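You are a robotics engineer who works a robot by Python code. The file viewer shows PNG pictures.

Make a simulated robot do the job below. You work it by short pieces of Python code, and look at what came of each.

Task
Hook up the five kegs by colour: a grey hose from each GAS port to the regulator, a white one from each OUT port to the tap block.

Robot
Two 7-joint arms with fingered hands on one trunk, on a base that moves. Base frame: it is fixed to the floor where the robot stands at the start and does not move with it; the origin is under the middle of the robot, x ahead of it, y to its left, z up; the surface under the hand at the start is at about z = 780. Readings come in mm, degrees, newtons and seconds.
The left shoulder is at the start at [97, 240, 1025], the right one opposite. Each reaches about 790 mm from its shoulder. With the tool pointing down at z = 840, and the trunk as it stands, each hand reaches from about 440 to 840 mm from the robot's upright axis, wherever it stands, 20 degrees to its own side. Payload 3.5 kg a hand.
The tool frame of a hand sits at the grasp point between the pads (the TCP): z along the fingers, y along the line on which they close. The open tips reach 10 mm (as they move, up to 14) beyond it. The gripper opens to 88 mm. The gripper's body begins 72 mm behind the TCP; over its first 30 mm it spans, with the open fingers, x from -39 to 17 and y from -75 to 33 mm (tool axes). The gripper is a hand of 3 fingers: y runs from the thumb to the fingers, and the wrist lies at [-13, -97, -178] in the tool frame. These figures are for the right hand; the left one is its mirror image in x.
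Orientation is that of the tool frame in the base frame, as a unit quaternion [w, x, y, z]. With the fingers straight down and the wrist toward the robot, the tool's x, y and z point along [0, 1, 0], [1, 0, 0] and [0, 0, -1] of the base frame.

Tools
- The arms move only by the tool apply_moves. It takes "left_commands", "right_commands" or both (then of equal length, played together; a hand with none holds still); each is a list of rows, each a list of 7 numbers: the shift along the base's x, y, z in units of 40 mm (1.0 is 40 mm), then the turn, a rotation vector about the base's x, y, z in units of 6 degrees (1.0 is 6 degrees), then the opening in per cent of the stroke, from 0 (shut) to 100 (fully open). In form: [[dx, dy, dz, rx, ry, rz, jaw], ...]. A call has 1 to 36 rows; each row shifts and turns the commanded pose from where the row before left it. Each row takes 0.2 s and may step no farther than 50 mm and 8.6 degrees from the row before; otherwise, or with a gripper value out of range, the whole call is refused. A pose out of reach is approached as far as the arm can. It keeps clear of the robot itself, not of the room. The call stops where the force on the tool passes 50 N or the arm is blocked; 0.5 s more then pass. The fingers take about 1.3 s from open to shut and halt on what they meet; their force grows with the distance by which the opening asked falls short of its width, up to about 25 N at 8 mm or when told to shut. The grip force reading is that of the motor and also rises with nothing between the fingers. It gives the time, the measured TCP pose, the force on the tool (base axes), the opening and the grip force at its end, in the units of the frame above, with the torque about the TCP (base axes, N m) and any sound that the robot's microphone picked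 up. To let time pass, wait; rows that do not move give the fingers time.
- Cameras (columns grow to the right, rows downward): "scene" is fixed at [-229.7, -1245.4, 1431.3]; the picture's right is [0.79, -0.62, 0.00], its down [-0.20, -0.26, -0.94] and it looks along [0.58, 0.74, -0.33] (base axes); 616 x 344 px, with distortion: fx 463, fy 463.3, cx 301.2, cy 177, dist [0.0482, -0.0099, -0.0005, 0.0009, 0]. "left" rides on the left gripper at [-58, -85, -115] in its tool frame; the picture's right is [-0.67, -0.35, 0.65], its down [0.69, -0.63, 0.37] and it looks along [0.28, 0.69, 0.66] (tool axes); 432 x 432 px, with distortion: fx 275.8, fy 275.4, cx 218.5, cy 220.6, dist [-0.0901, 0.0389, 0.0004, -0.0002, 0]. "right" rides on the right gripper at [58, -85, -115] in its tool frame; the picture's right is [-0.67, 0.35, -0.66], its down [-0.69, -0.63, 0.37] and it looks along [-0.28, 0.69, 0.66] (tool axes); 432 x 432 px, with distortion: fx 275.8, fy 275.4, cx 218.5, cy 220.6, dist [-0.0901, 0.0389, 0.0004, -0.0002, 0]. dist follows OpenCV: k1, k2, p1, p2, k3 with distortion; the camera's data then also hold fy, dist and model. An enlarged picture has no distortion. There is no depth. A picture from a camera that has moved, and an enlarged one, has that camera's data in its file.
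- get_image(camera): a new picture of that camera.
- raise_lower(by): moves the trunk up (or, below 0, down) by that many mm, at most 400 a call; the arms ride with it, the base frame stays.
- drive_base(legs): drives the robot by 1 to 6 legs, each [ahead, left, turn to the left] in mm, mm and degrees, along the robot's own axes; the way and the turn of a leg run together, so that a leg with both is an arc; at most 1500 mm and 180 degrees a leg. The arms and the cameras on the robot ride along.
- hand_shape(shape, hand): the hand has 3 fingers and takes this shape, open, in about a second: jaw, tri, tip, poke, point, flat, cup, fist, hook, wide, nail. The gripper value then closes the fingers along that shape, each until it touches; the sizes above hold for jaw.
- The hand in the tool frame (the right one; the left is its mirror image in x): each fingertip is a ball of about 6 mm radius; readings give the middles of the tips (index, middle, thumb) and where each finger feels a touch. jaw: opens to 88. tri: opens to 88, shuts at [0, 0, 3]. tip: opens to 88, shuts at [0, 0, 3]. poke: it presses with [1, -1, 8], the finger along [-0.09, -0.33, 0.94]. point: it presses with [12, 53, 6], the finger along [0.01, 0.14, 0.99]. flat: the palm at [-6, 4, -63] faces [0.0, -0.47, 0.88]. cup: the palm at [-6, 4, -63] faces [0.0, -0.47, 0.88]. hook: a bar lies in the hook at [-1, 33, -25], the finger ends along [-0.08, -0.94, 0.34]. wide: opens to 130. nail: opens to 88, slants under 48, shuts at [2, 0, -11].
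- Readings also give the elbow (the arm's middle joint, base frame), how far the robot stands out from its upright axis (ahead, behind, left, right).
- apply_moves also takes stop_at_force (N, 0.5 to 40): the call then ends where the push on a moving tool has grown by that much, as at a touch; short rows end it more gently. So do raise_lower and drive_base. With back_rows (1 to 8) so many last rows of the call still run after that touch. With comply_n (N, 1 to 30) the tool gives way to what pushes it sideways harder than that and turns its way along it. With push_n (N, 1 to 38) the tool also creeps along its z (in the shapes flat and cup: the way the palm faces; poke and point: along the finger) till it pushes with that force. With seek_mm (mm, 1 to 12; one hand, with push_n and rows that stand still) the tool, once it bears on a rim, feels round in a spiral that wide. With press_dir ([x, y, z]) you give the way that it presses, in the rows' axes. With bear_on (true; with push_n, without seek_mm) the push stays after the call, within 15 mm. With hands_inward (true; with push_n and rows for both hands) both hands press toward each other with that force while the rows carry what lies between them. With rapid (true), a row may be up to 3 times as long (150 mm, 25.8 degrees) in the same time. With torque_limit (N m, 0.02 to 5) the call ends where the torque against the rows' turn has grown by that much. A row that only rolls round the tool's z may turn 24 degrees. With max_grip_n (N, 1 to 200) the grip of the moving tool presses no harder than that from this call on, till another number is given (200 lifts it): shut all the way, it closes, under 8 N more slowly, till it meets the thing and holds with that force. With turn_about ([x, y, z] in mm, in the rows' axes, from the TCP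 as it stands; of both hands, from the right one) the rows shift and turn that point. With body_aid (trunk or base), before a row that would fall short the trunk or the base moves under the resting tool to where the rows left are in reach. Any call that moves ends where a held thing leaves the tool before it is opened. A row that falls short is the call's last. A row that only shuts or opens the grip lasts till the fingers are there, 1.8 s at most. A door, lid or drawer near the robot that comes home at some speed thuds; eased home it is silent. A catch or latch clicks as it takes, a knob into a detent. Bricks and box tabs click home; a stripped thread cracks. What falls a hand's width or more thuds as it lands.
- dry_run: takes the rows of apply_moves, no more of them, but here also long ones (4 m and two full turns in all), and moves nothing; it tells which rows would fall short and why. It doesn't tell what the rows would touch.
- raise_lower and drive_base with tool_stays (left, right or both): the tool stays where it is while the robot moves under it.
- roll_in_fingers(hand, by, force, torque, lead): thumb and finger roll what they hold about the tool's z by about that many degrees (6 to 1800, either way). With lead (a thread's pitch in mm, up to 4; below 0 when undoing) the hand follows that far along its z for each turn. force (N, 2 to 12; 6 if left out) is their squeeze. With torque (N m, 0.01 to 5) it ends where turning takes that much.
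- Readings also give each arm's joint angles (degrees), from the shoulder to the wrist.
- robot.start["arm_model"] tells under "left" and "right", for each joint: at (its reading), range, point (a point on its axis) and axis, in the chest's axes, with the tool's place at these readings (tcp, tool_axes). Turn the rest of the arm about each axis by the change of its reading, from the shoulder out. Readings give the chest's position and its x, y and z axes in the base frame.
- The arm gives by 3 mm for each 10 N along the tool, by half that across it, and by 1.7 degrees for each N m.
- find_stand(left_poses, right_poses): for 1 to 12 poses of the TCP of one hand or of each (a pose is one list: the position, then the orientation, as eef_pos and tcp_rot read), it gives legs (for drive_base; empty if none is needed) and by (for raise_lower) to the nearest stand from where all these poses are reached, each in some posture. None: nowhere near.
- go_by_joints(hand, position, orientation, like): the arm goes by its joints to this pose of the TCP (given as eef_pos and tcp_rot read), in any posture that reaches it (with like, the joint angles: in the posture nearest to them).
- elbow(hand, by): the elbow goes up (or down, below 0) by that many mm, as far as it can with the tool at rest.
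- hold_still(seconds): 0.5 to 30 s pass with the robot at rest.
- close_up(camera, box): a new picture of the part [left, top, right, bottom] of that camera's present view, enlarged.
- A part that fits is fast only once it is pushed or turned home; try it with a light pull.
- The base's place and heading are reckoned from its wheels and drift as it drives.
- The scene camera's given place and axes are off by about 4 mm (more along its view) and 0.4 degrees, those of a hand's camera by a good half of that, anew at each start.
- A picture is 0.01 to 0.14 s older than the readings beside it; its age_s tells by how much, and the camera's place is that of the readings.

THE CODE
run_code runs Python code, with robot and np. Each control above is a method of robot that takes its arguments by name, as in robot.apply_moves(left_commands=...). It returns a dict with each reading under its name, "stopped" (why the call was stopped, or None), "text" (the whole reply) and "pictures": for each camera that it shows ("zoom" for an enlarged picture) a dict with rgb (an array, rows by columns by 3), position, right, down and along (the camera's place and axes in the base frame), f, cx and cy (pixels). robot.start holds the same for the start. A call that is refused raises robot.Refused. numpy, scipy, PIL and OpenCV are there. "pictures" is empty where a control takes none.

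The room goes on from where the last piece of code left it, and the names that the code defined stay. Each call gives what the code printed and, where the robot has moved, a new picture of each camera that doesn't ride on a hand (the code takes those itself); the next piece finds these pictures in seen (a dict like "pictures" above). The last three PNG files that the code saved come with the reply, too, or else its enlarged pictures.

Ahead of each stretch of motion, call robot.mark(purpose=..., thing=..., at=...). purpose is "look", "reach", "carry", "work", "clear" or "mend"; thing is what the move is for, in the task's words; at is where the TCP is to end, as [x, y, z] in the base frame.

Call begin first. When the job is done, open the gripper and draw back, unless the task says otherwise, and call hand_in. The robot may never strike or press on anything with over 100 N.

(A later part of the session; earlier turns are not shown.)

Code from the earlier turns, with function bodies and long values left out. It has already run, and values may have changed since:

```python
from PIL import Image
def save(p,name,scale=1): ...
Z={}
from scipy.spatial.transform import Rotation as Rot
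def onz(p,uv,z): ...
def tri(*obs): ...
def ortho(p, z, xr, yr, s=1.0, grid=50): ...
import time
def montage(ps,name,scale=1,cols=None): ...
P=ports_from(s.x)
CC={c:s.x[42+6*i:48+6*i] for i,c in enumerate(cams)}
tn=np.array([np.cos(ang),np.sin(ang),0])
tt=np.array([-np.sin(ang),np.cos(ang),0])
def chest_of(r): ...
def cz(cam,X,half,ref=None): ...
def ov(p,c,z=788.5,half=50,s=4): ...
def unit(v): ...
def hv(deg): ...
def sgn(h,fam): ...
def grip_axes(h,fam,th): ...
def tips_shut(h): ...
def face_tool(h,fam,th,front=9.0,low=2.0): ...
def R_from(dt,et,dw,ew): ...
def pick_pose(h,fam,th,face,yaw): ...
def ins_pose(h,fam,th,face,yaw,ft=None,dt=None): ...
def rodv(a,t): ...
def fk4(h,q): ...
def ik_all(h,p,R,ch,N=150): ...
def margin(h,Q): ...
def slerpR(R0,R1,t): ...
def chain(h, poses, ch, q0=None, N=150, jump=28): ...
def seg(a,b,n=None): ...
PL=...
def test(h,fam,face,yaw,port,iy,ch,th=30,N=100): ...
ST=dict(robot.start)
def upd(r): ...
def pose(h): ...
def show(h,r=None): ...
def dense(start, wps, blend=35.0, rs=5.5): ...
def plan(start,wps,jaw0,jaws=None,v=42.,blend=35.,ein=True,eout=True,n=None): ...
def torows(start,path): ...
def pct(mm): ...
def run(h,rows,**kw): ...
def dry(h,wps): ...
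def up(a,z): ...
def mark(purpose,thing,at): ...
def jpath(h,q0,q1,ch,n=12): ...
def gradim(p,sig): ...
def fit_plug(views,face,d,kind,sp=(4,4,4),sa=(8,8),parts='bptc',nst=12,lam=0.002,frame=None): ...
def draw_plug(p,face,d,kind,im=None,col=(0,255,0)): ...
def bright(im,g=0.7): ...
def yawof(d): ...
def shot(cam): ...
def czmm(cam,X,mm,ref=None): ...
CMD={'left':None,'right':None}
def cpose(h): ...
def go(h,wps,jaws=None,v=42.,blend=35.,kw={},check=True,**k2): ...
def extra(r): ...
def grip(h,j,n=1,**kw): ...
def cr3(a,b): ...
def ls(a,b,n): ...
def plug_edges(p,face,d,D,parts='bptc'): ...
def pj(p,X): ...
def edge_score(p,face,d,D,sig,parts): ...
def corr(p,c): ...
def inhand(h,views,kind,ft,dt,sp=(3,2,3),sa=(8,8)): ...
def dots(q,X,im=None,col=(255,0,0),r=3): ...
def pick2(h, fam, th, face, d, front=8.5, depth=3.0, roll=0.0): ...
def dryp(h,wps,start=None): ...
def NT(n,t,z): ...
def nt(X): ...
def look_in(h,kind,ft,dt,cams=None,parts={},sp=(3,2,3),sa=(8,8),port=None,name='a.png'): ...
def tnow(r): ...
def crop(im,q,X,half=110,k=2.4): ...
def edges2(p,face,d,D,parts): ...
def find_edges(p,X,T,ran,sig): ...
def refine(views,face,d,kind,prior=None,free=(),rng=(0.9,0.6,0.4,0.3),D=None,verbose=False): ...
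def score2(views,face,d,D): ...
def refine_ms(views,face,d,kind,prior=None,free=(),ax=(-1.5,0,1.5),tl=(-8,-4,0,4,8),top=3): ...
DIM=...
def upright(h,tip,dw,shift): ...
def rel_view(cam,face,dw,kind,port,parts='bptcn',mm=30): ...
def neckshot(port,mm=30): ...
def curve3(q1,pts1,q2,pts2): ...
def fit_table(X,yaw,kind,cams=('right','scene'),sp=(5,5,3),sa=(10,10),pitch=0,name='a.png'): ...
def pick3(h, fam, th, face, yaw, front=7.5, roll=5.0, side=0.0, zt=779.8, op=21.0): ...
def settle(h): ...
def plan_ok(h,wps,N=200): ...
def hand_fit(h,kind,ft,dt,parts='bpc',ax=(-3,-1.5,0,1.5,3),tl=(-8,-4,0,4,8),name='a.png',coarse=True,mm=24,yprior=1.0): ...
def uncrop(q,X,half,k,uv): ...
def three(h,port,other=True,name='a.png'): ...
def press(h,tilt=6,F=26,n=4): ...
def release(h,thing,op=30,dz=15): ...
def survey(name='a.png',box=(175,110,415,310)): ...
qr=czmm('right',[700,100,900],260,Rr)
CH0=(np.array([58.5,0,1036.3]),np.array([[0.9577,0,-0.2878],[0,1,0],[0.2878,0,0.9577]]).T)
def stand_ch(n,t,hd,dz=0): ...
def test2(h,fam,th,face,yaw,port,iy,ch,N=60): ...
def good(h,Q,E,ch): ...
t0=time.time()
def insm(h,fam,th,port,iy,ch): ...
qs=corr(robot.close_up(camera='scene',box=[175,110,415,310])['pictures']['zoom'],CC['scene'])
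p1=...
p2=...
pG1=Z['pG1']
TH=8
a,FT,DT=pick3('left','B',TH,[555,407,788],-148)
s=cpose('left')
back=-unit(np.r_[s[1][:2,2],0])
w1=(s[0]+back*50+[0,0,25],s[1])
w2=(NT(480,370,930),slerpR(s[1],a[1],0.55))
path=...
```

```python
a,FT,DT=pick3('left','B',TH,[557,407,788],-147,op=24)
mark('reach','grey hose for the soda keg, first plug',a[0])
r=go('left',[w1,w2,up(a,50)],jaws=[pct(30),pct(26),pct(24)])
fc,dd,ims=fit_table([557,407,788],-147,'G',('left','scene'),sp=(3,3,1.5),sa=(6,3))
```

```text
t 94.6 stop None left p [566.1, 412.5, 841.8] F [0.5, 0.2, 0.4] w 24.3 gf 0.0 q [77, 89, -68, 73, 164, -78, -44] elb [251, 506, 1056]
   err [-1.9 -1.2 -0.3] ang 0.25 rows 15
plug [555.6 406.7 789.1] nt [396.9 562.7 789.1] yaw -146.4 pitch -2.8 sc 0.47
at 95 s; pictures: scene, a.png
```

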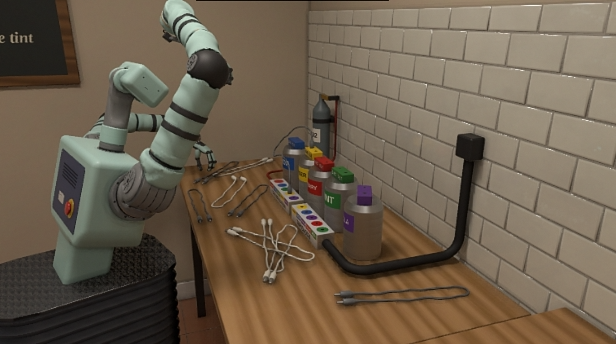

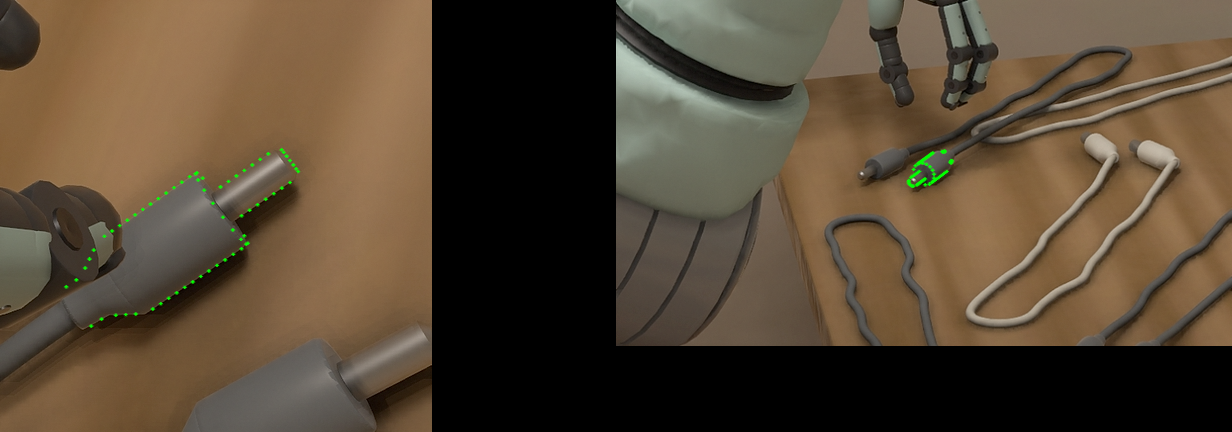

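```python
def pick_now(h,fam,th,face,yaw,kind,thing,dest,side=0.,op=24,front=8,lift=45,G=20,roll=5.):
    a,ft,dt=pick3(h,fam,th,face,yaw,op=op,side=side,front=front,roll=roll); settle(h)
    r=go(h,[up(a,-0.3)],v=22,jaws=[pct(op)])
    if r['stopped'] or ST[h+'_force'][2]>9: print('check!'); return None
    r=grip(h,0,max_grip_n=6,push_n=3,press_dir=[0,0,-1]); CMD[h]=None; print(ST[h+'_fingertips'])
    if not 9.5<ST[h+'_grip_width']<16: print('odd width'); return None
    mark('carry',thing,dest)
    r=go(h,[up(pose(h),lift)],v=20,kw=dict(max_grip_n=G))
    return ft,dt
FT,DT=pick_now('left','B',TH,fc,yawof(dd),'G','grey hose for the soda keg, first plug',P['Gsoda']+[0,0,12])
f1,d1,im,q=hand_fit('left','G',FT,DT)
```

```text
t 95.9 stop None left p [567.3, 414.5, 794.8] F [0.2, 0.1, -0.8] w 24.3 gf 0.0 q [63, 85, -56, 71, 158, -74, -46] elb [251, 508, 1021]
   err [0.3 0.7 3. ] ang 0.33 rows 4
t 97.3 stop None left p [567.7, 414.6, 794.4] F [-0.4, -0.4, 2.2] w 9.4 gf 5.9 q [63, 84, -56, 71, 158, -75, -46] elb [251, 508, 1021]
   | left_touch: [[-4.7, 6.5, 5.8], [9.9, 7.4, 5.4], [0.5, -9.3, 3.9]]
[[-5.3, 10.5, 5.1], [8.4, 11.9, 3.3], [-0.1, -13.4, 3.4]]
odd width
Traceback (most recent call last):
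  File "code60", line 10, in <module>
    FT,DT=pick_now('left','B',TH,fc,yawof(dd),'G','grey hose for the soda keg, first plug',P['Gsoda']+[0,0,12])
    ^^^^^
TypeError: cannot unpack non-iterable NoneType object
at 97 s; pictures: scene
```

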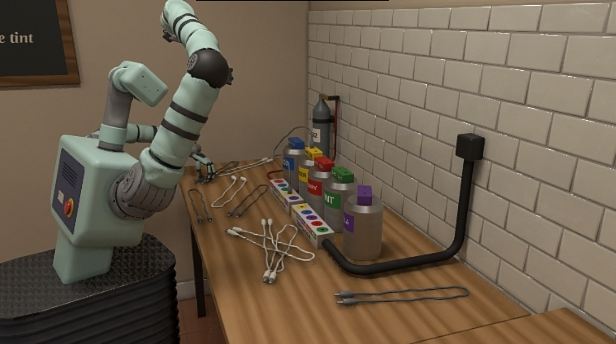

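```python
mark('mend','grey hose for the soda keg, first plug',pose('left')[0]+[0,0,-3])
r=run('left',[[0,0,0,0,0,0,pct(21)]])
r=run('left',[[0,0,-1.5/40,0,0,0,pct(21)],[0,0,0,0,0,0,pct(21)],[0,0,0,0,0,0,pct(21)]],push_n=3.5,press_dir=[0,0,-1])
r=grip('left',0,max_grip_n=6,push_n=3.5,press_dir=[0,0,-1]); CMD['left']=None; print(ST['left_fingertips'])
a,FT,DT=pick3('left','B',TH,fc,yawof(dd),op=24,front=8)
f1,d1,im,q=hand_fit('left','G',FT,DT)
```

```text
t 98.8 stop None left p [566.0, 415.5, 791.8] F [0.4, -0.8, 0.3] w 20.0 gf 0.0 q [63, 84, -56, 71, 158, -75, -46] elb [251, 508, 1021]
   | left_mean force: [-0.12, -0.41, 0.91]
   | right_mean force: [-0.07, -0.04, 0.08]
t 99.9 stop None left p [566.1, 414.4, 791.3] F [0.7, 0.6, 3.9] w 22.4 gf 0.1 q [63, 84, -56, 71, 158, -75, -46] elb [253, 508, 1020]
   | left_mean force: [-0.58, 1.17, 4.46]
   | left_touch: [-, -, [5.0, -18.2, 8.3]]
   | right_mean force: [0.09, -0.04, -0.22]
t 101.0 stop None left p [566.6, 416.2, 791.1] F [-2.1, 0.3, 2.2] w 12.0 gf 6.4 q [63, 84, -56, 71, 158, -75, -46] elb [250, 503, 1019]
   | left_touch: [[-4.9, 7.1, 4.5], [9.0, 7.1, 1.3], [0.7, -11.1, 4.5]]
[[-5.0, 11.5, 2.6], [9.8, 11.4, 2.8], [-0.6, -13.6, 1.6]]
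inhand [-14.5  -0.2   5. ] [-0.981, 0.007, 0.196] z0 2.1 y0 -0.3 sc 0.214 [0.74]
at 101 s; pictures: scene, a.png
```

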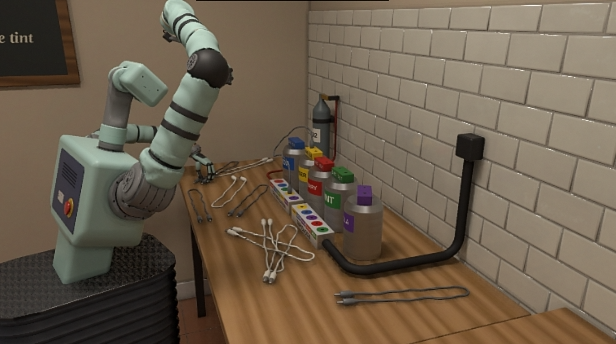

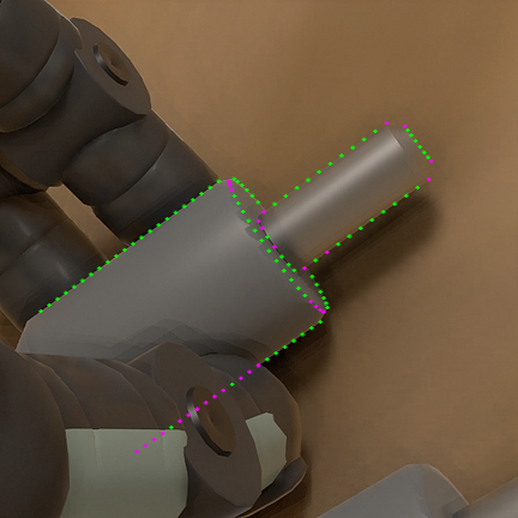

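```python
DIM['G']['pin']=15.6; DIM['W']['pin']=15.6; PIN=15.6
FT,DT=f1,d1; IY=4; OFF=np.array([0.8,-3.0,-0.8])
mark('carry','grey hose for the soda keg, first plug',P['Gsoda']+[0,0,14])
b=ins_pose('left','B',TH,P['Gsoda']+OFF+[0,0,PIN+12],IY,FT,DT); s=cpose('left')
m=(NT(590,520,1000),slerpR(s[1],b[1],0.7)); m2=(b[0]+NT(-35,22,10),slerpR(s[1],b[1],0.97))
r=go('left',[up(s,60),m,m2,b],kw=dict(max_grip_n=20)); print(ST['left_fingertips'])
def hover_look(h,kind,ft,dt,port,other=True):
    f1,d1,im,q=hand_fit(h,kind,ft,dt,name=None); p,R=pose(h); tipw=p+R@(f1+PIN*d1); print('tip-port',tipw-port,(R@d1).round(3).tolist())
    X0=port+[0,0,12]; o='right' if h=='left' else 'left'
    q1=czmm(h,port+[0,0,10],25); q3=czmm('scene',port,30); ims=[im,bright(dots(q1,port,r=1)),bright(crop(q3['rgb'],q3,X0,54,4))]; q2=None
    if other: q2=czmm(o,port,30); ims.append(bright(crop(q2['rgb'],q2,X0,72,3)))
    montage(ims,'a.png',1); HV.update(own=q1,scene=q3,other=q2,X0=X0,tip=tipw,d=R@d1,port=port); return f1,d1
HV={}
FT,DT=hover_look('left','G',FT,DT,P['Gsoda']); qs=survey('b.png',(200,100,380,240))
```

```text
t 105.3 stop None left p [846.3, 177.0, 1015.4] F [-0.6, 0.2, -1.2] w 7.9 gf 14.0 q [87, 44, -37, 57, 94, -33, -96] elb [400, 349, 990]
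   | left_touch: [[-5.5, 7.2, 4.4], [6.7, 3.7, 1.4], [-0.6, -8.1, 1.9]]
   err [-0.6  0.5 -1.2] ang 0.22 rows 16
[[-5.1, 10.2, 2.4], [9.0, 7.0, 2.8], [-1.6, -10.7, 0.9]]
inhand [-11.2   1.5   8.8] [-0.83, 0.027, 0.558] z0 1.3 y0 1.1 sc 0.233 [0.75]
tip-port [10.8 -3.8 13.7] [0.388, 0.005, -0.922]
at 108 s; pictures: scene, a.png, b.png
```

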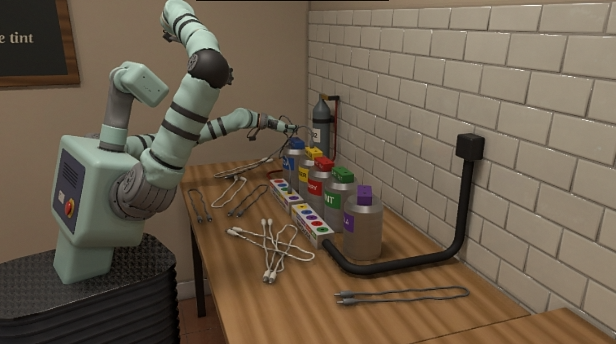

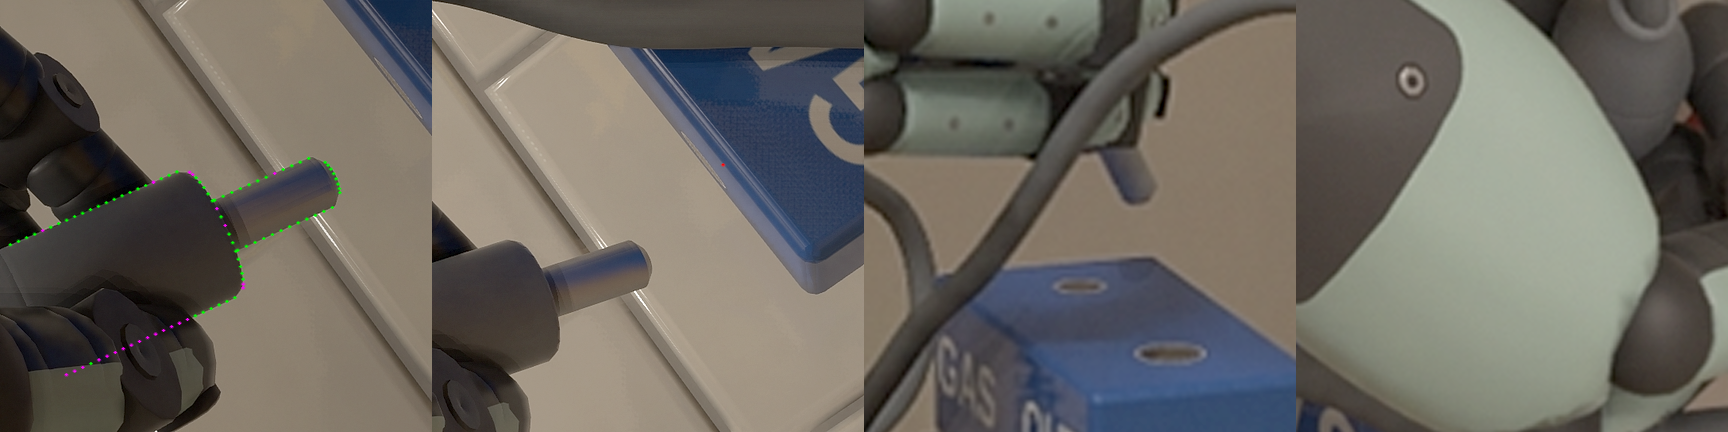

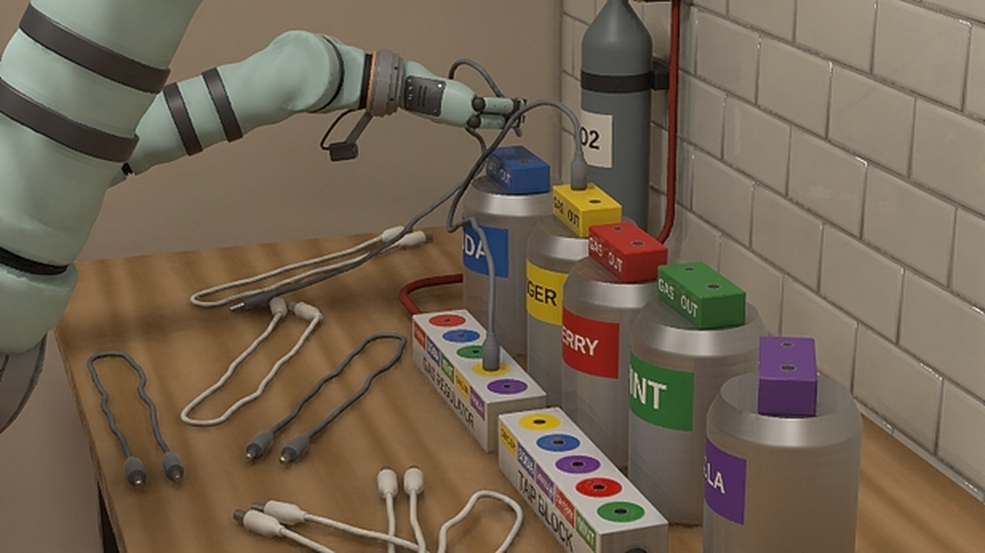

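```python
FT,DT,im,q=hand_fit('left','G',FT,DT,name=None); p,R=pose('left'); tipw=p+R@(FT+PIN*DT); CMD['left']=None
b=upright('left',tipw,R@DT,P['Gsoda']+[-0.3,-2,7]-tipw)
r=go('left',[b],v=35); print(ST['left_fingertips'])
FT,DT=hover_look('left','G',FT,DT,P['Gsoda'])
```

```text
inhand [-10.5   1.3   9.3] [-0.723, 0.026, 0.69] z0 -0.7 y0 0.9 sc 0.236 [0.78]
DRY: left hand would fall short: row 7 (row 7: the arm is stretched; short by 1.0 mm and 4.0 degrees; no clear posture reaches the last pose from here; it does with the base 100.0 mm ahead and 0.0 to the left; with body_aid the robot looks for a place from which the rows are in reach)
left fingertips at the last pose, as now bent (base frame): [[848.0, 167.0, 1005.0], [857.0, 171.0, 1015.0], [849.0, 188.0, 1009.0]]
Traceback (most recent call last):
  File "code63", line 3, in <module>
    r=go('left',[b],v=35); print(ST['left_fingertips'])
RuntimeError: dry run failed
at 108 s; pictures: scene, 353_zoom.png
```

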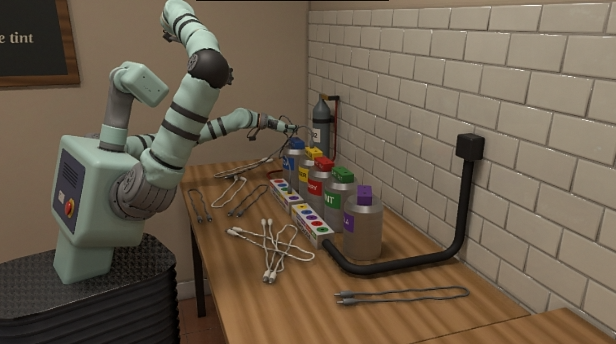

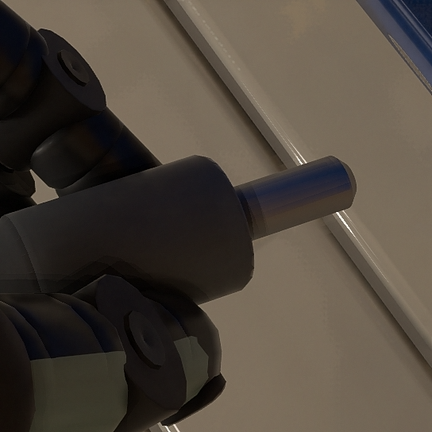

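```python
def about(a,c,Rr): return (c+Rr@(a[0]-c),Rr@a[1])
b0=upright('left',tipw,R@DT,P['Gsoda']+[-0.3,-2,7]-tipw); c=P['Gsoda']+[-0.3,-2,7]
for dy in (8,14,20,28):
    b=about(b0,c,Rot.from_euler('z',dy,degrees=True).as_matrix()); Q,E=ik_all('left',*b,chest_of(ST),100); print(dy,len(Q),Q[:,3].max().round() if len(Q) else None); dryp('left',[b,up(b,-25)])
qs=czmm('scene',P['Gsoda']+[0,0,30],90); qr=czmm('right',P['Gsoda']+[0,0,30],120); montage([bright(qs['rgb']),bright(qr['rgb'])],'a.png',1.3)
```

```text
8 0 None
v 42 5 left hand would fall short: row 5 (row 5: the arm is stretched; short by 11.0 mm and 2.0 degrees; the last pose is in reach with the trunk moved by -50.0 mm; with body_aid the robot looks for a place from which the rows are in reach)
left fingertips at the last pose, as now bent (base frame): [[849.0, 167.0, 980.0], [858.0, 173.0, 990.0], [847.0, 188.0, 984.0]]
14 143 11.0
v 42 5 every row is in reach
left fingertips at the last pose, as now bent (base frame): [[850.0, 167.0, 980.0], [858.0, 174.0, 990.0], [846.0, 188.0, 984.0]]
20 143 24.0
v 42 6 every row is in reach
left fingertips at the last pose, as now bent (base frame): [[851.0, 167.0, 980.0], [859.0, 174.0, 991.0], [845.0, 187.0, 985.0]]
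28 149 28.0
v 42 6 every row is in reach
left fingertips at the last pose, as now bent (base frame): [[852.0, 168.0, 980.0], [859.0, 176.0, 991.0], [843.0, 187.0, 985.0]]
at 108 s; pictures: scene, a.png
```

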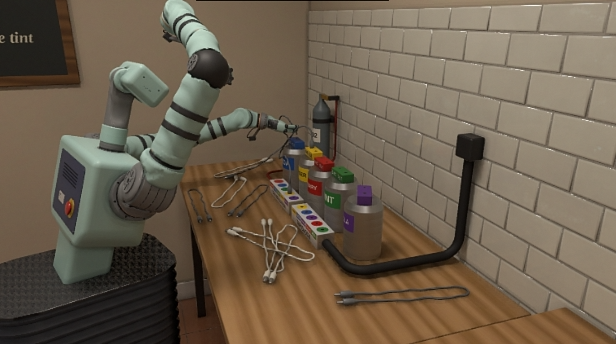

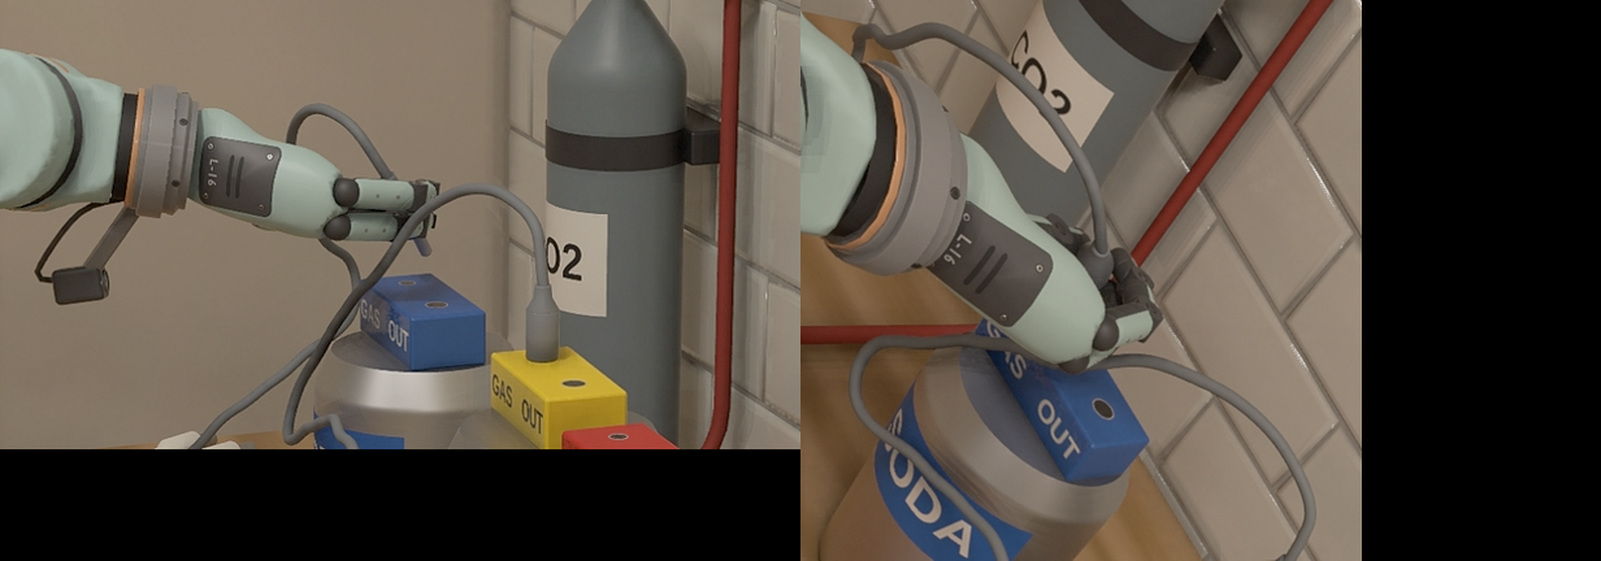

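```python
b=about(b0,c,Rot.from_euler('z',20,degrees=True).as_matrix())
r=go('left',[b],v=35); print(ST['left_fingertips'])
FT,DT=hover_look('left','G',FT,DT,P['Gsoda'])
```

```text
t 110.0 stop None left p [851.1, 175.9, 1011.6] F [0.8, 0.1, -0.4] w 2.7 gf 19.6 q [110, 31, -47, 22, 92, -60, -58] elb [420, 245, 1087]
   | left_touch: [[-9.5, 5.0, 3.8], -, [4.3, -1.0, 0.1]]
   err [ 3.1 -3.   0.3] ang 0.32 rows 8
[[-13.2, 6.8, 3.1], [8.4, 4.3, 1.7], [5.3, -2.5, -1.2]]
inhand [-11.4   5.1   8.7] [-0.827, 0.124, 0.549] z0 1.1 y0 3.4 sc 0.063 [0.17]
tip-port [  1.4 -11.3   7.3] [-0.122, -0.155, -0.98]
at 111 s; pictures: scene, a.png
```

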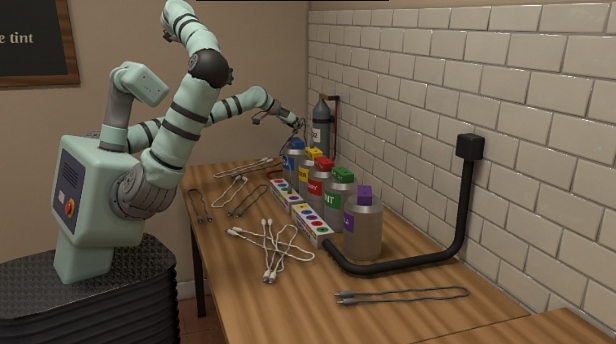

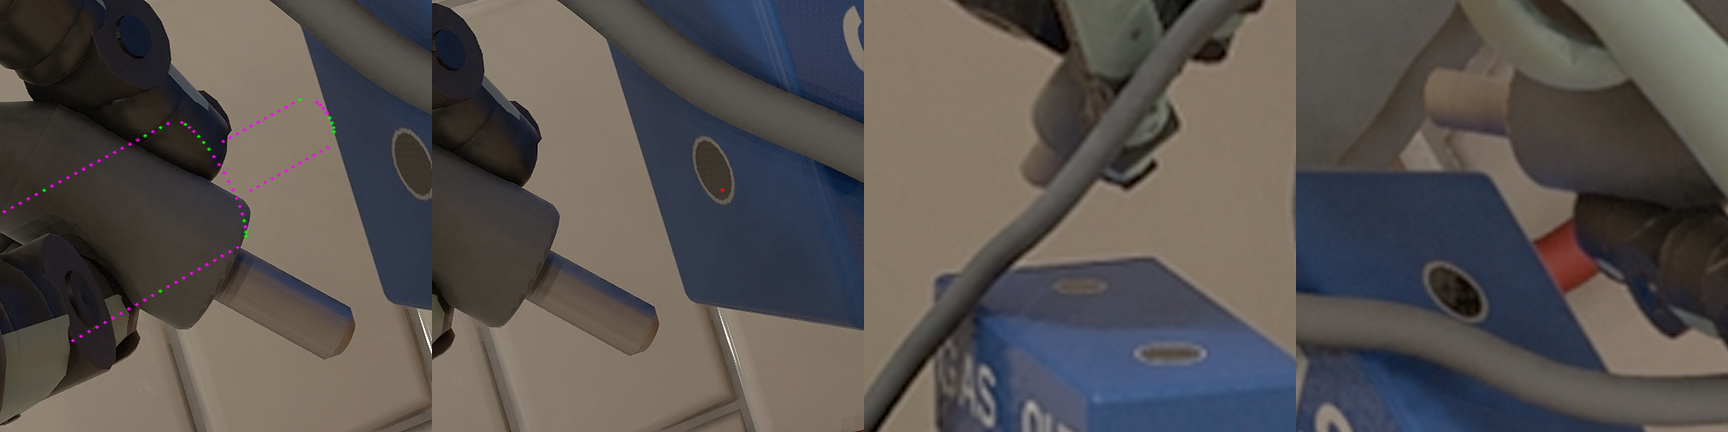

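```python
p,R=pose('left'); q1=HV['own']; q2=HV['other']; q3=HV['scene']; X0=HV['X0']
tipX,e=tri((q1,(645-432,330)),(q2,uncrop(q2,X0,72,3,(1428-1296,95))),(q3,uncrop(q3,X0,54,4,(1034-864,172)))); fX,e2=tri((q1,(533-432,268)),(q2,uncrop(q2,X0,72,3,(1520-1296,107))))
print(tipX,e,fX,e2,unit(tipX-fX).round(2).tolist(),'tool',R.T@(fX-p),(R.T@unit(tipX-fX)).round(2).tolist())
qs=survey('a.png',(185,110,345,225)); Rr=shot('right'); save({'rgb':bright(czmm('right',[650,330,800],230,Rr)['rgb'])},'b.png',1.3)
```

```text
[847.3 193.3 991.2] [1.2, 2.1, 1.1] [ 838.1  183.1 1004.8] [0.4, 0.4] [0.48, 0.52, -0.7] tool [-11.5 -11.6  -1.6] [-0.07, -0.27, 0.96]
at 111 s; pictures: a.png, b.png
```

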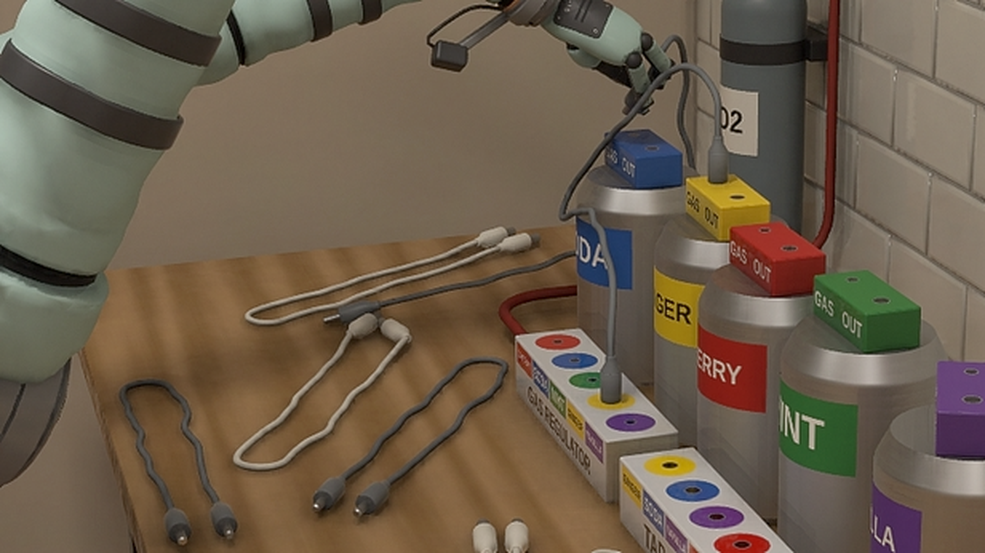

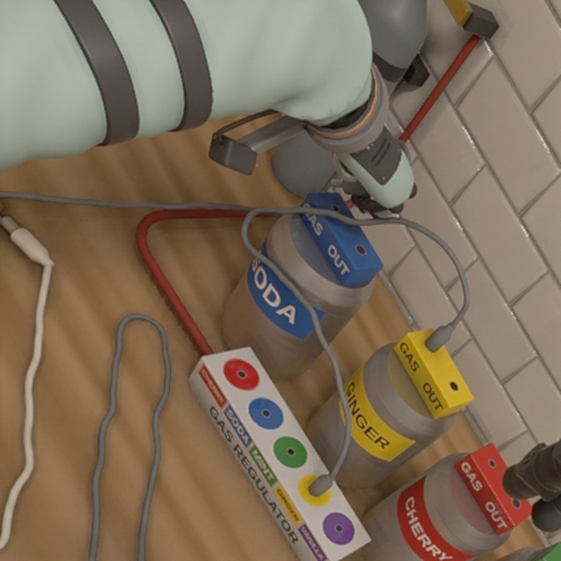

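```python
vs=[czmm('left',P['Gsoda']+[0,10,25],30),czmm('right',P['Gsoda']+[0,10,25],35),czmm('scene',P['Gsoda']+[0,10,25],35)]
for v_ in vs: v_['parts']='fpc'
vs[0]['parts']='bpc'
fc,dd,sc=fit_plug(vs[:2],[848,184,1002],[0.3,0.75,-0.55],'G',sp=(6,4,4),sa=(15,15),nst=20,lam=0.001); print(fc,dd.round(2).tolist(),sc,'tool',R.T@(fc-p),(R.T@dd).round(2).tolist())
montage([bright(draw_plug(q,fc,dd,'G')) for q in vs],'a.png',1)
print('B',nt(onz(qs,np.array([350,315])/1.6,788)),'W2',nt(onz(qs,np.array([362,325])/1.6,788)),nt(onz(qs,np.array([395,330])/1.6,788)),'W1 loop',nt(onz(qs,np.array([248,318])/1.6,783)))
```

```text
[ 843.5  182.  1003.5] [0.03, 0.72, -0.7] 0.36181515838254963 tool [-9.2 -8.4  2.5] [-0.3, -0.62, 0.72]
B [535.8 606.5 788. ] W2 [540.2 576.4 788. ] [564.5 554.  788. ] W1 loop [451.3 642.7 783. ]
at 111 s; pictures: a.png
```

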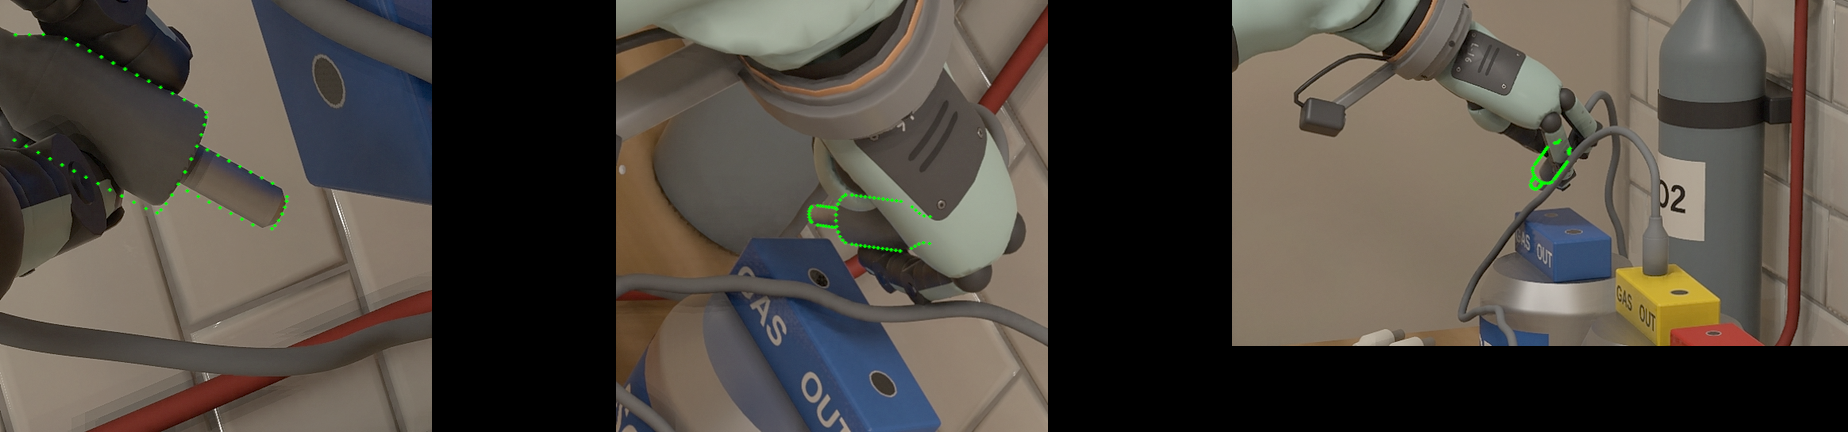

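```python
Rd=np.array([[0,1,0],[1,0,0],[0,0,-1.]]).T
Rd=Rot.from_euler('z',-5,degrees=True).as_matrix()@Rd
s=pose('left'); CMD['left']=None; e_=(NT(470,555,803),Rd)
wps=[(NT(705,520,1022),slerpR(s[1],Rd,0.25)),(NT(560,570,930),slerpR(s[1],Rd,0.8)),up(e_,35),e_]
mark('mend','grey hose for the soda keg, lay the twisted plug down',e_[0])
r=go('left',wps,v=36)
montage([bright(shot('left')['rgb']),bright(czmm('scene',NT(560,580,800),150)['rgb'])],'a.png',1.3)
```

```text
t 115.0 stop None left p [621.0, 378.1, 801.9] F [0.5, 0.0, 0.3] w 0.3 gf 8.8 q [65, 84, -53, 96, 86, -56, 46] elb [256, 503, 1025]
   err [-1.5  2.  -1.1] ang 0.25 rows 16
at 115 s; pictures: scene, a.png
```

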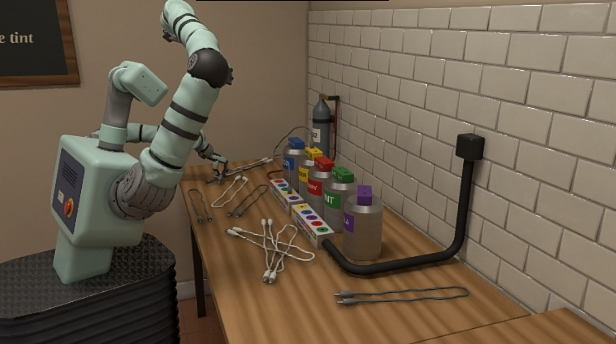

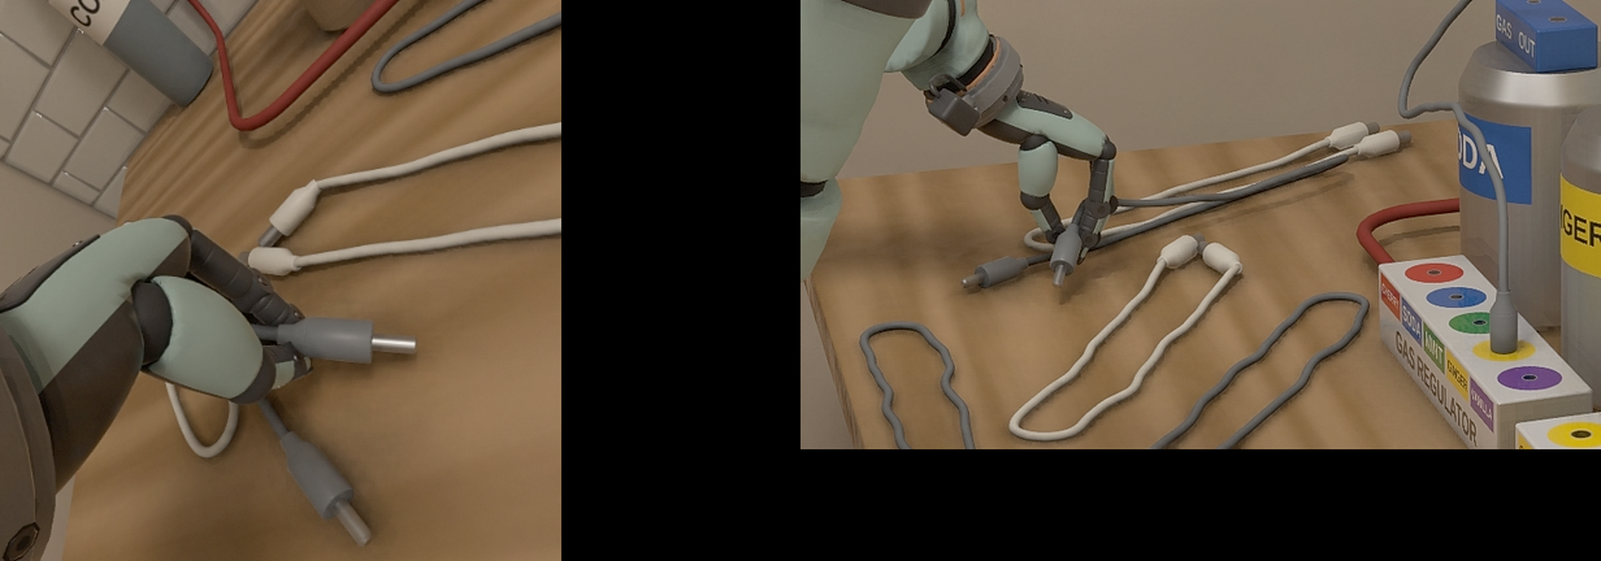

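```python
s=pose('left'); CMD['left']=None
r=run('left',[[0,0,0,0,0,0,pct(30)]])
r=go('left',[up(s,45)],jaws=[pct(30)],v=22)
L=corr(shot('left'),CC['left']); qs=czmm('scene',NT(480,570,790),100)
Image.fromarray(ortho(czmm('left',NT(460,560,788),90),788,(540,700),(300,460),3.4,20)).save('b.png')
montage([bright(L['rgb']),bright(qs['rgb'])],'a.png',1.2)
```

```text
t 116.2 stop None left p [620.9, 378.1, 802.0] F [0.7, -0.3, -0.7] w 30.1 gf 0.0 q [65, 84, -53, 96, 86, -56, 46] elb [256, 503, 1025]
   | left_mean force: [-0.21, 0.04, -0.09]
   | right_mean force: [0.08, -0.04, 0.14]
t 117.4 stop None left p [619.2, 377.6, 848.6] F [-0.6, -0.1, -0.4] w 29.9 gf 0.0 q [71, 87, -54, 97, 92, -62, 46] elb [253, 505, 1049]
   err [-1.8 -0.5  1.7] ang 0.11 rows 4
at 117 s; pictures: scene, b.png, a.png
```

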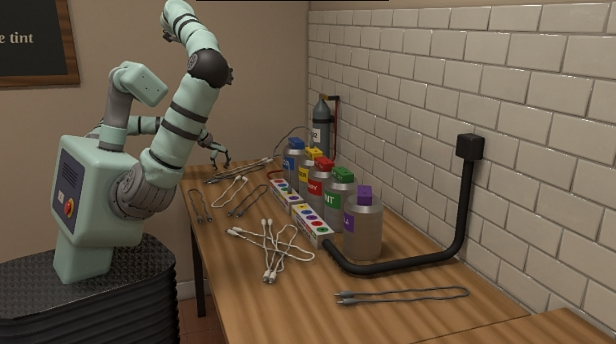

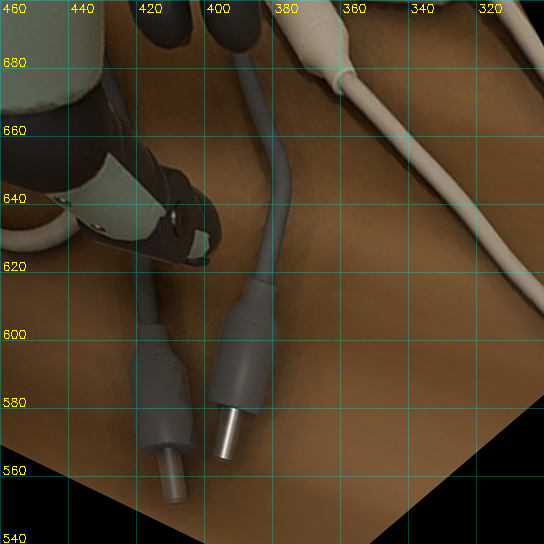

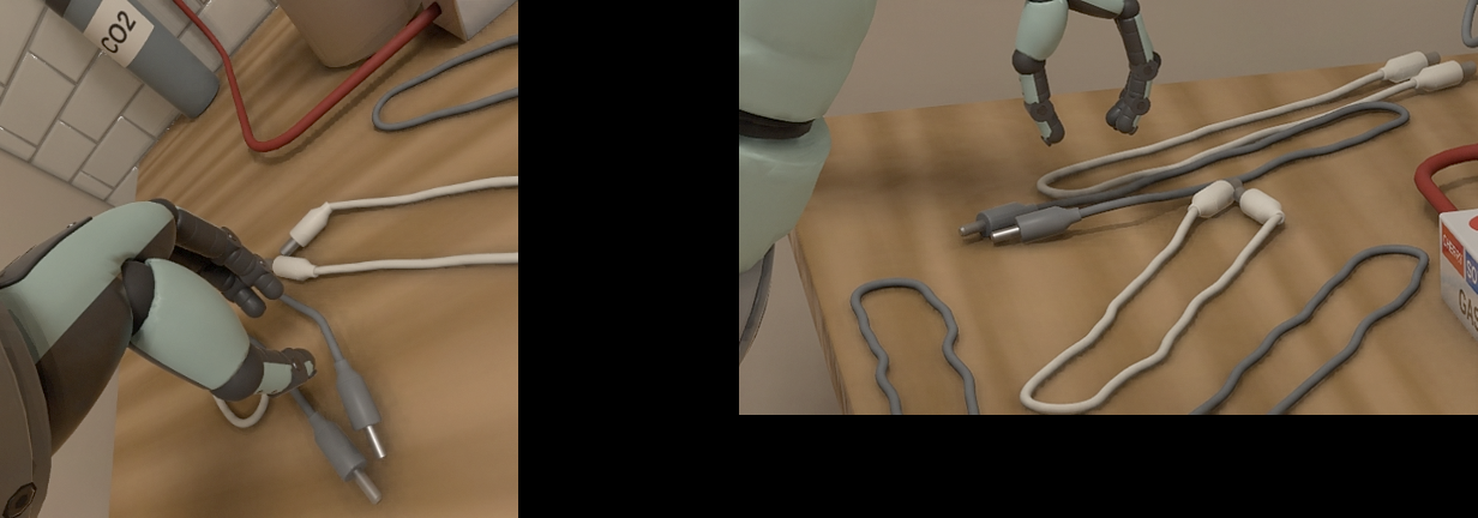

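```python
fA,dA,i1=fit_table([579,391,789],169,'G',('left','scene'),sp=(3,3,3),sa=(6,5),name=None)
fB,dB,i2=fit_table([569,411,788],-174,'G',('left','scene'),sp=(3,3,2),sa=(6,4),name=None)
montage(i1+i2,'a.png',0.8)
for nm,f,d in (('A',fA,dA),('B',fB,dB)):
    for fam in 'BA':
        print(nm,fam,[round(test2('left',fam,5,f,yawof(d),'Gsoda',-18.6+dy,CH0,N=100)[0]) for dy in (-40,-20,0,20,35)])
v,path=test2('left','B',5,fB,yawof(dB),'Gsoda',10,CH0,N=100); print(path[[0,-1]].round() if path is not None else None)
```

```text
plug [580.2 391.4 787.7] nt [425.  556.  787.7] yaw 163.1 pitch -9.4 sc 0.44
plug [567.7 410.2 788.9] nt [407.2 569.8 788.9] yaw -170.7 pitch 2.3 sc 0.46
A B [-50, -50, -50, -50, -50]
A A [27, 19, 12, 13, -50]
B B [-50, -50, -50, 30, 23]
B A [29, 14, 12, 13, -50]
[[  62.   60.  -20.   46. -120.  122.   53.  314.  447.  950.]
 [  76.   31.  -15.   59. -128.   32.   67.  389.  312.  929.]]
at 117 s; pictures: a.png
```

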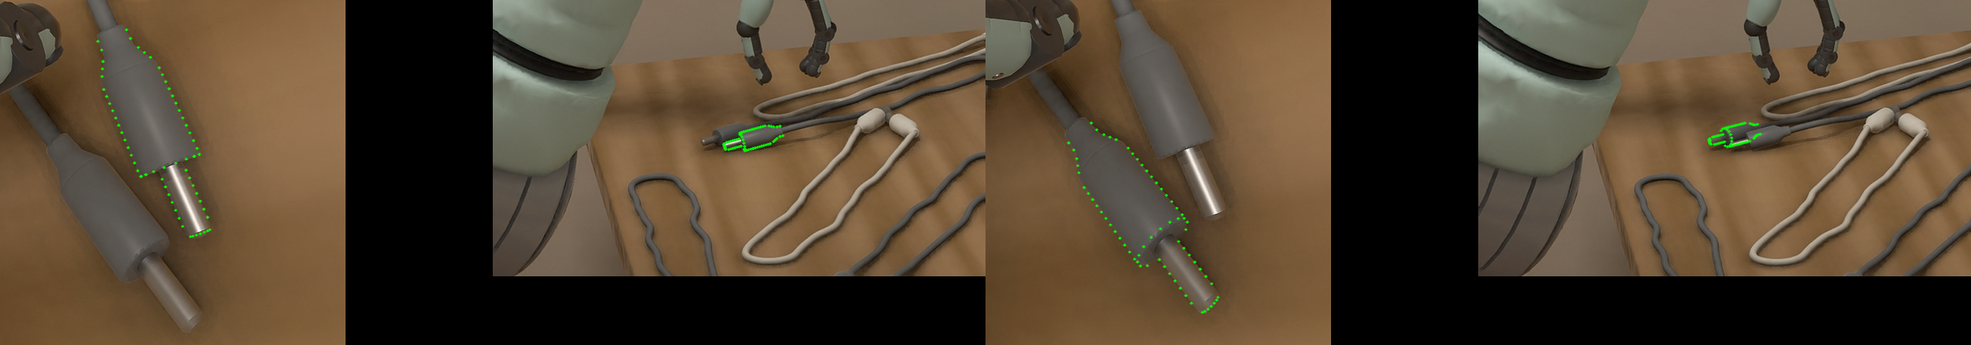

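```python
TH=5
for yw in (-171,-165,-160,-155):
    a,ft,dt=pick3('left','B',TH,fB,yw,front=6); print(yw); dryp('left',[up(a,45),a]); plan_ok('left',[up(a,45),a],N=150)
```

```text
-171
v 42 11 every row is in reach
left fingertips at the last pose, as now bent (base frame): [[576.0, 389.0, 792.0], [589.0, 391.0, 789.0], [574.0, 432.0, 788.0]]
chain 20.576679382244095 [  60.   52.    2.   49.  136. -138.  -30.  321.  432.  916.]
-165
v 42 10 every row is in reach
left fingertips at the last pose, as now bent (base frame): [[578.0, 390.0, 792.0], [592.0, 393.0, 789.0], [572.0, 433.0, 789.0]]
chain 25.251878449453244 [  56.   52.    6.   54.  131. -134.  -27.  310.  436.  905.]
-160
v 42 10 every row is in reach
left fingertips at the last pose, as now bent (base frame): [[579.0, 391.0, 792.0], [592.0, 396.0, 789.0], [569.0, 433.0, 789.0]]
chain 29.16812746491516 [  53.   52.    7.   58.  129. -128.  -26.  299.  443.  898.]
-155
v 42 9 every row is in reach
left fingertips at the last pose, as now bent (base frame): [[581.0, 392.0, 792.0], [593.0, 398.0, 790.0], [567.0, 433.0, 789.0]]
chain 30.0 [  50.   55.    5.   62.  128. -120.  -25.  285.  454.  898.]
at 117 s; pictures: scene
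```

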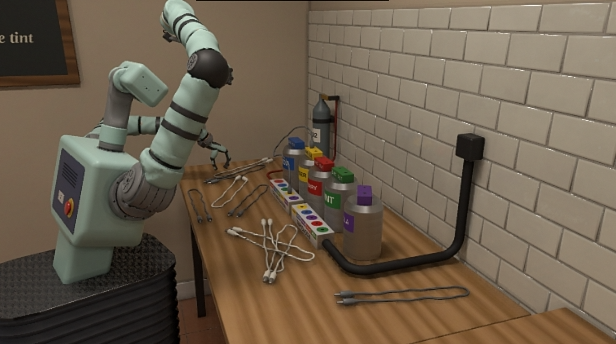

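```python
src=r'''
def descend(h,fam,th,face,yaw,side=0.,op=22,front=6,roll=5.,via=(),jaws=()):
    a,ft,dt=pick3(h,fam,th,face,yaw,op=op,side=side,front=front,roll=roll); settle(h)
    r=go(h,list(via)+[up(a,1.5)],v=22 if not via else 40,jaws=list(jaws)+[pct(op)],blend=15)
    if r['stopped'] or ST[h+'_force'][2]>8: print('check!'); return None
    p,R=pose(h); e=(a[0]-p); e[2]=-1.0; e[:2]*=0.7
    r=run(h,[[*(e/40).tolist(),0,0,0,pct(op)],[0,0,0,0,0,0,pct(op)]],push_n=3.5,press_dir=[0,0,-1]); CMD[h]=None
    print('   above nominal %.1f'%(pose(h)[0][2]-a[0][2]),'xy',(pose(h)[0]-a[0])[:2]); return ft,dt,pose(h)[0][2]-a[0][2]
def close_on(h,G=22):
    r=grip(h,0,max_grip_n=6,push_n=3.5,press_dir=[0,0,-1]); w=ST[h+'_grip_width']
    if not 10.4<w<17: print('odd width'); return False
    r=grip(h,0,max_grip_n=G); CMD[h]=None; print(ST[h+'_fingertips']); return True
def show(h,r=None):
    r=r or ST
    print('t',r.get('t'),(r.get('stopped') or ''),h[0],'p',r[h+'_eef_pos'],'F',r[h+'_force'],'w',r[h+'_grip_width'],'gf',r[h+'_grip_force'],'q',np.round(r[h+'_joint angles']).astype(int).tolist(),'ez',round(r[h+'_elbow'][2]))
def extra(r):
    for l in r['text'].split('\n'):
        k=l.split(':')[0]
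        if (k not in robot.start) and 'joints allow a turn' not in l and 'mean force' not in l and not l.startswith('stopped'): print('   |',l)
'''
open('/workdir/mot4.py','w').write(src); exec(src)
a,ft,dt=pick3('left','B',TH,fB,-170,front=6,side=-3.5,op=22)
mark('mend','grey hose for the soda keg, grip the plug anew',a[0])
r=go('left',[up(a,28)],jaws=[pct(22)])
fB,dB,i2=fit_table(fB,-171,'G',('left','scene'),sp=(2,2,1),sa=(4,2),name=None)
FT,DT,dz=descend('left','B',TH,fB,yawof(dB),side=-3.5)
if dz<1.2: ok=close_on('left')
f1,d1,im,q=hand_fit('left','G',FT,DT,name=None); montage([i2[0],im],'a.png',1.2)
```

```text
t 120.2  l p [577.6, 413.5, 820.7] F [-0.4, -0.3, 0.7] w 21.6 gf 0.1 q [66, 71, -37, 54, 156, -112, -44] ez 986
   err [-0.6 -1.7  0.9] ang 0.57 rows 12
plug [565.9 408.9 789.5] nt [405.9 568.  789.5] yaw -172.6 pitch 1.2 sc 0.44
t 121.2  l p [577.2, 415.2, 793.7] F [0.3, -0.4, 3.9] w 21.6 gf 0.0 q [65, 66, -33, 49, 154, -117, -47] ez 967
   | left_touch: [-, [9.1, 30.8, -0.1], -]
   err [0.6 1.8 0.4] ang 0.34 rows 2
t 121.9  l p [576.2, 413.9, 794.4] F [0.9, 1.1, 3.5] w 21.6 gf 0.0 q [64, 66, -33, 50, 154, -117, -47] ez 965
   | left_touch: [-, [8.4, 30.2, 0.6], -]
   above nominal 2.6 xy [-0.4  0.5]
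inhand [-9.7  2.9  7.7] [-0.994, 0.036, 0.104] z0 6.7 y0 2.6 sc 0.238 [0.82]
at 122 s; pictures: scene, a.png
```

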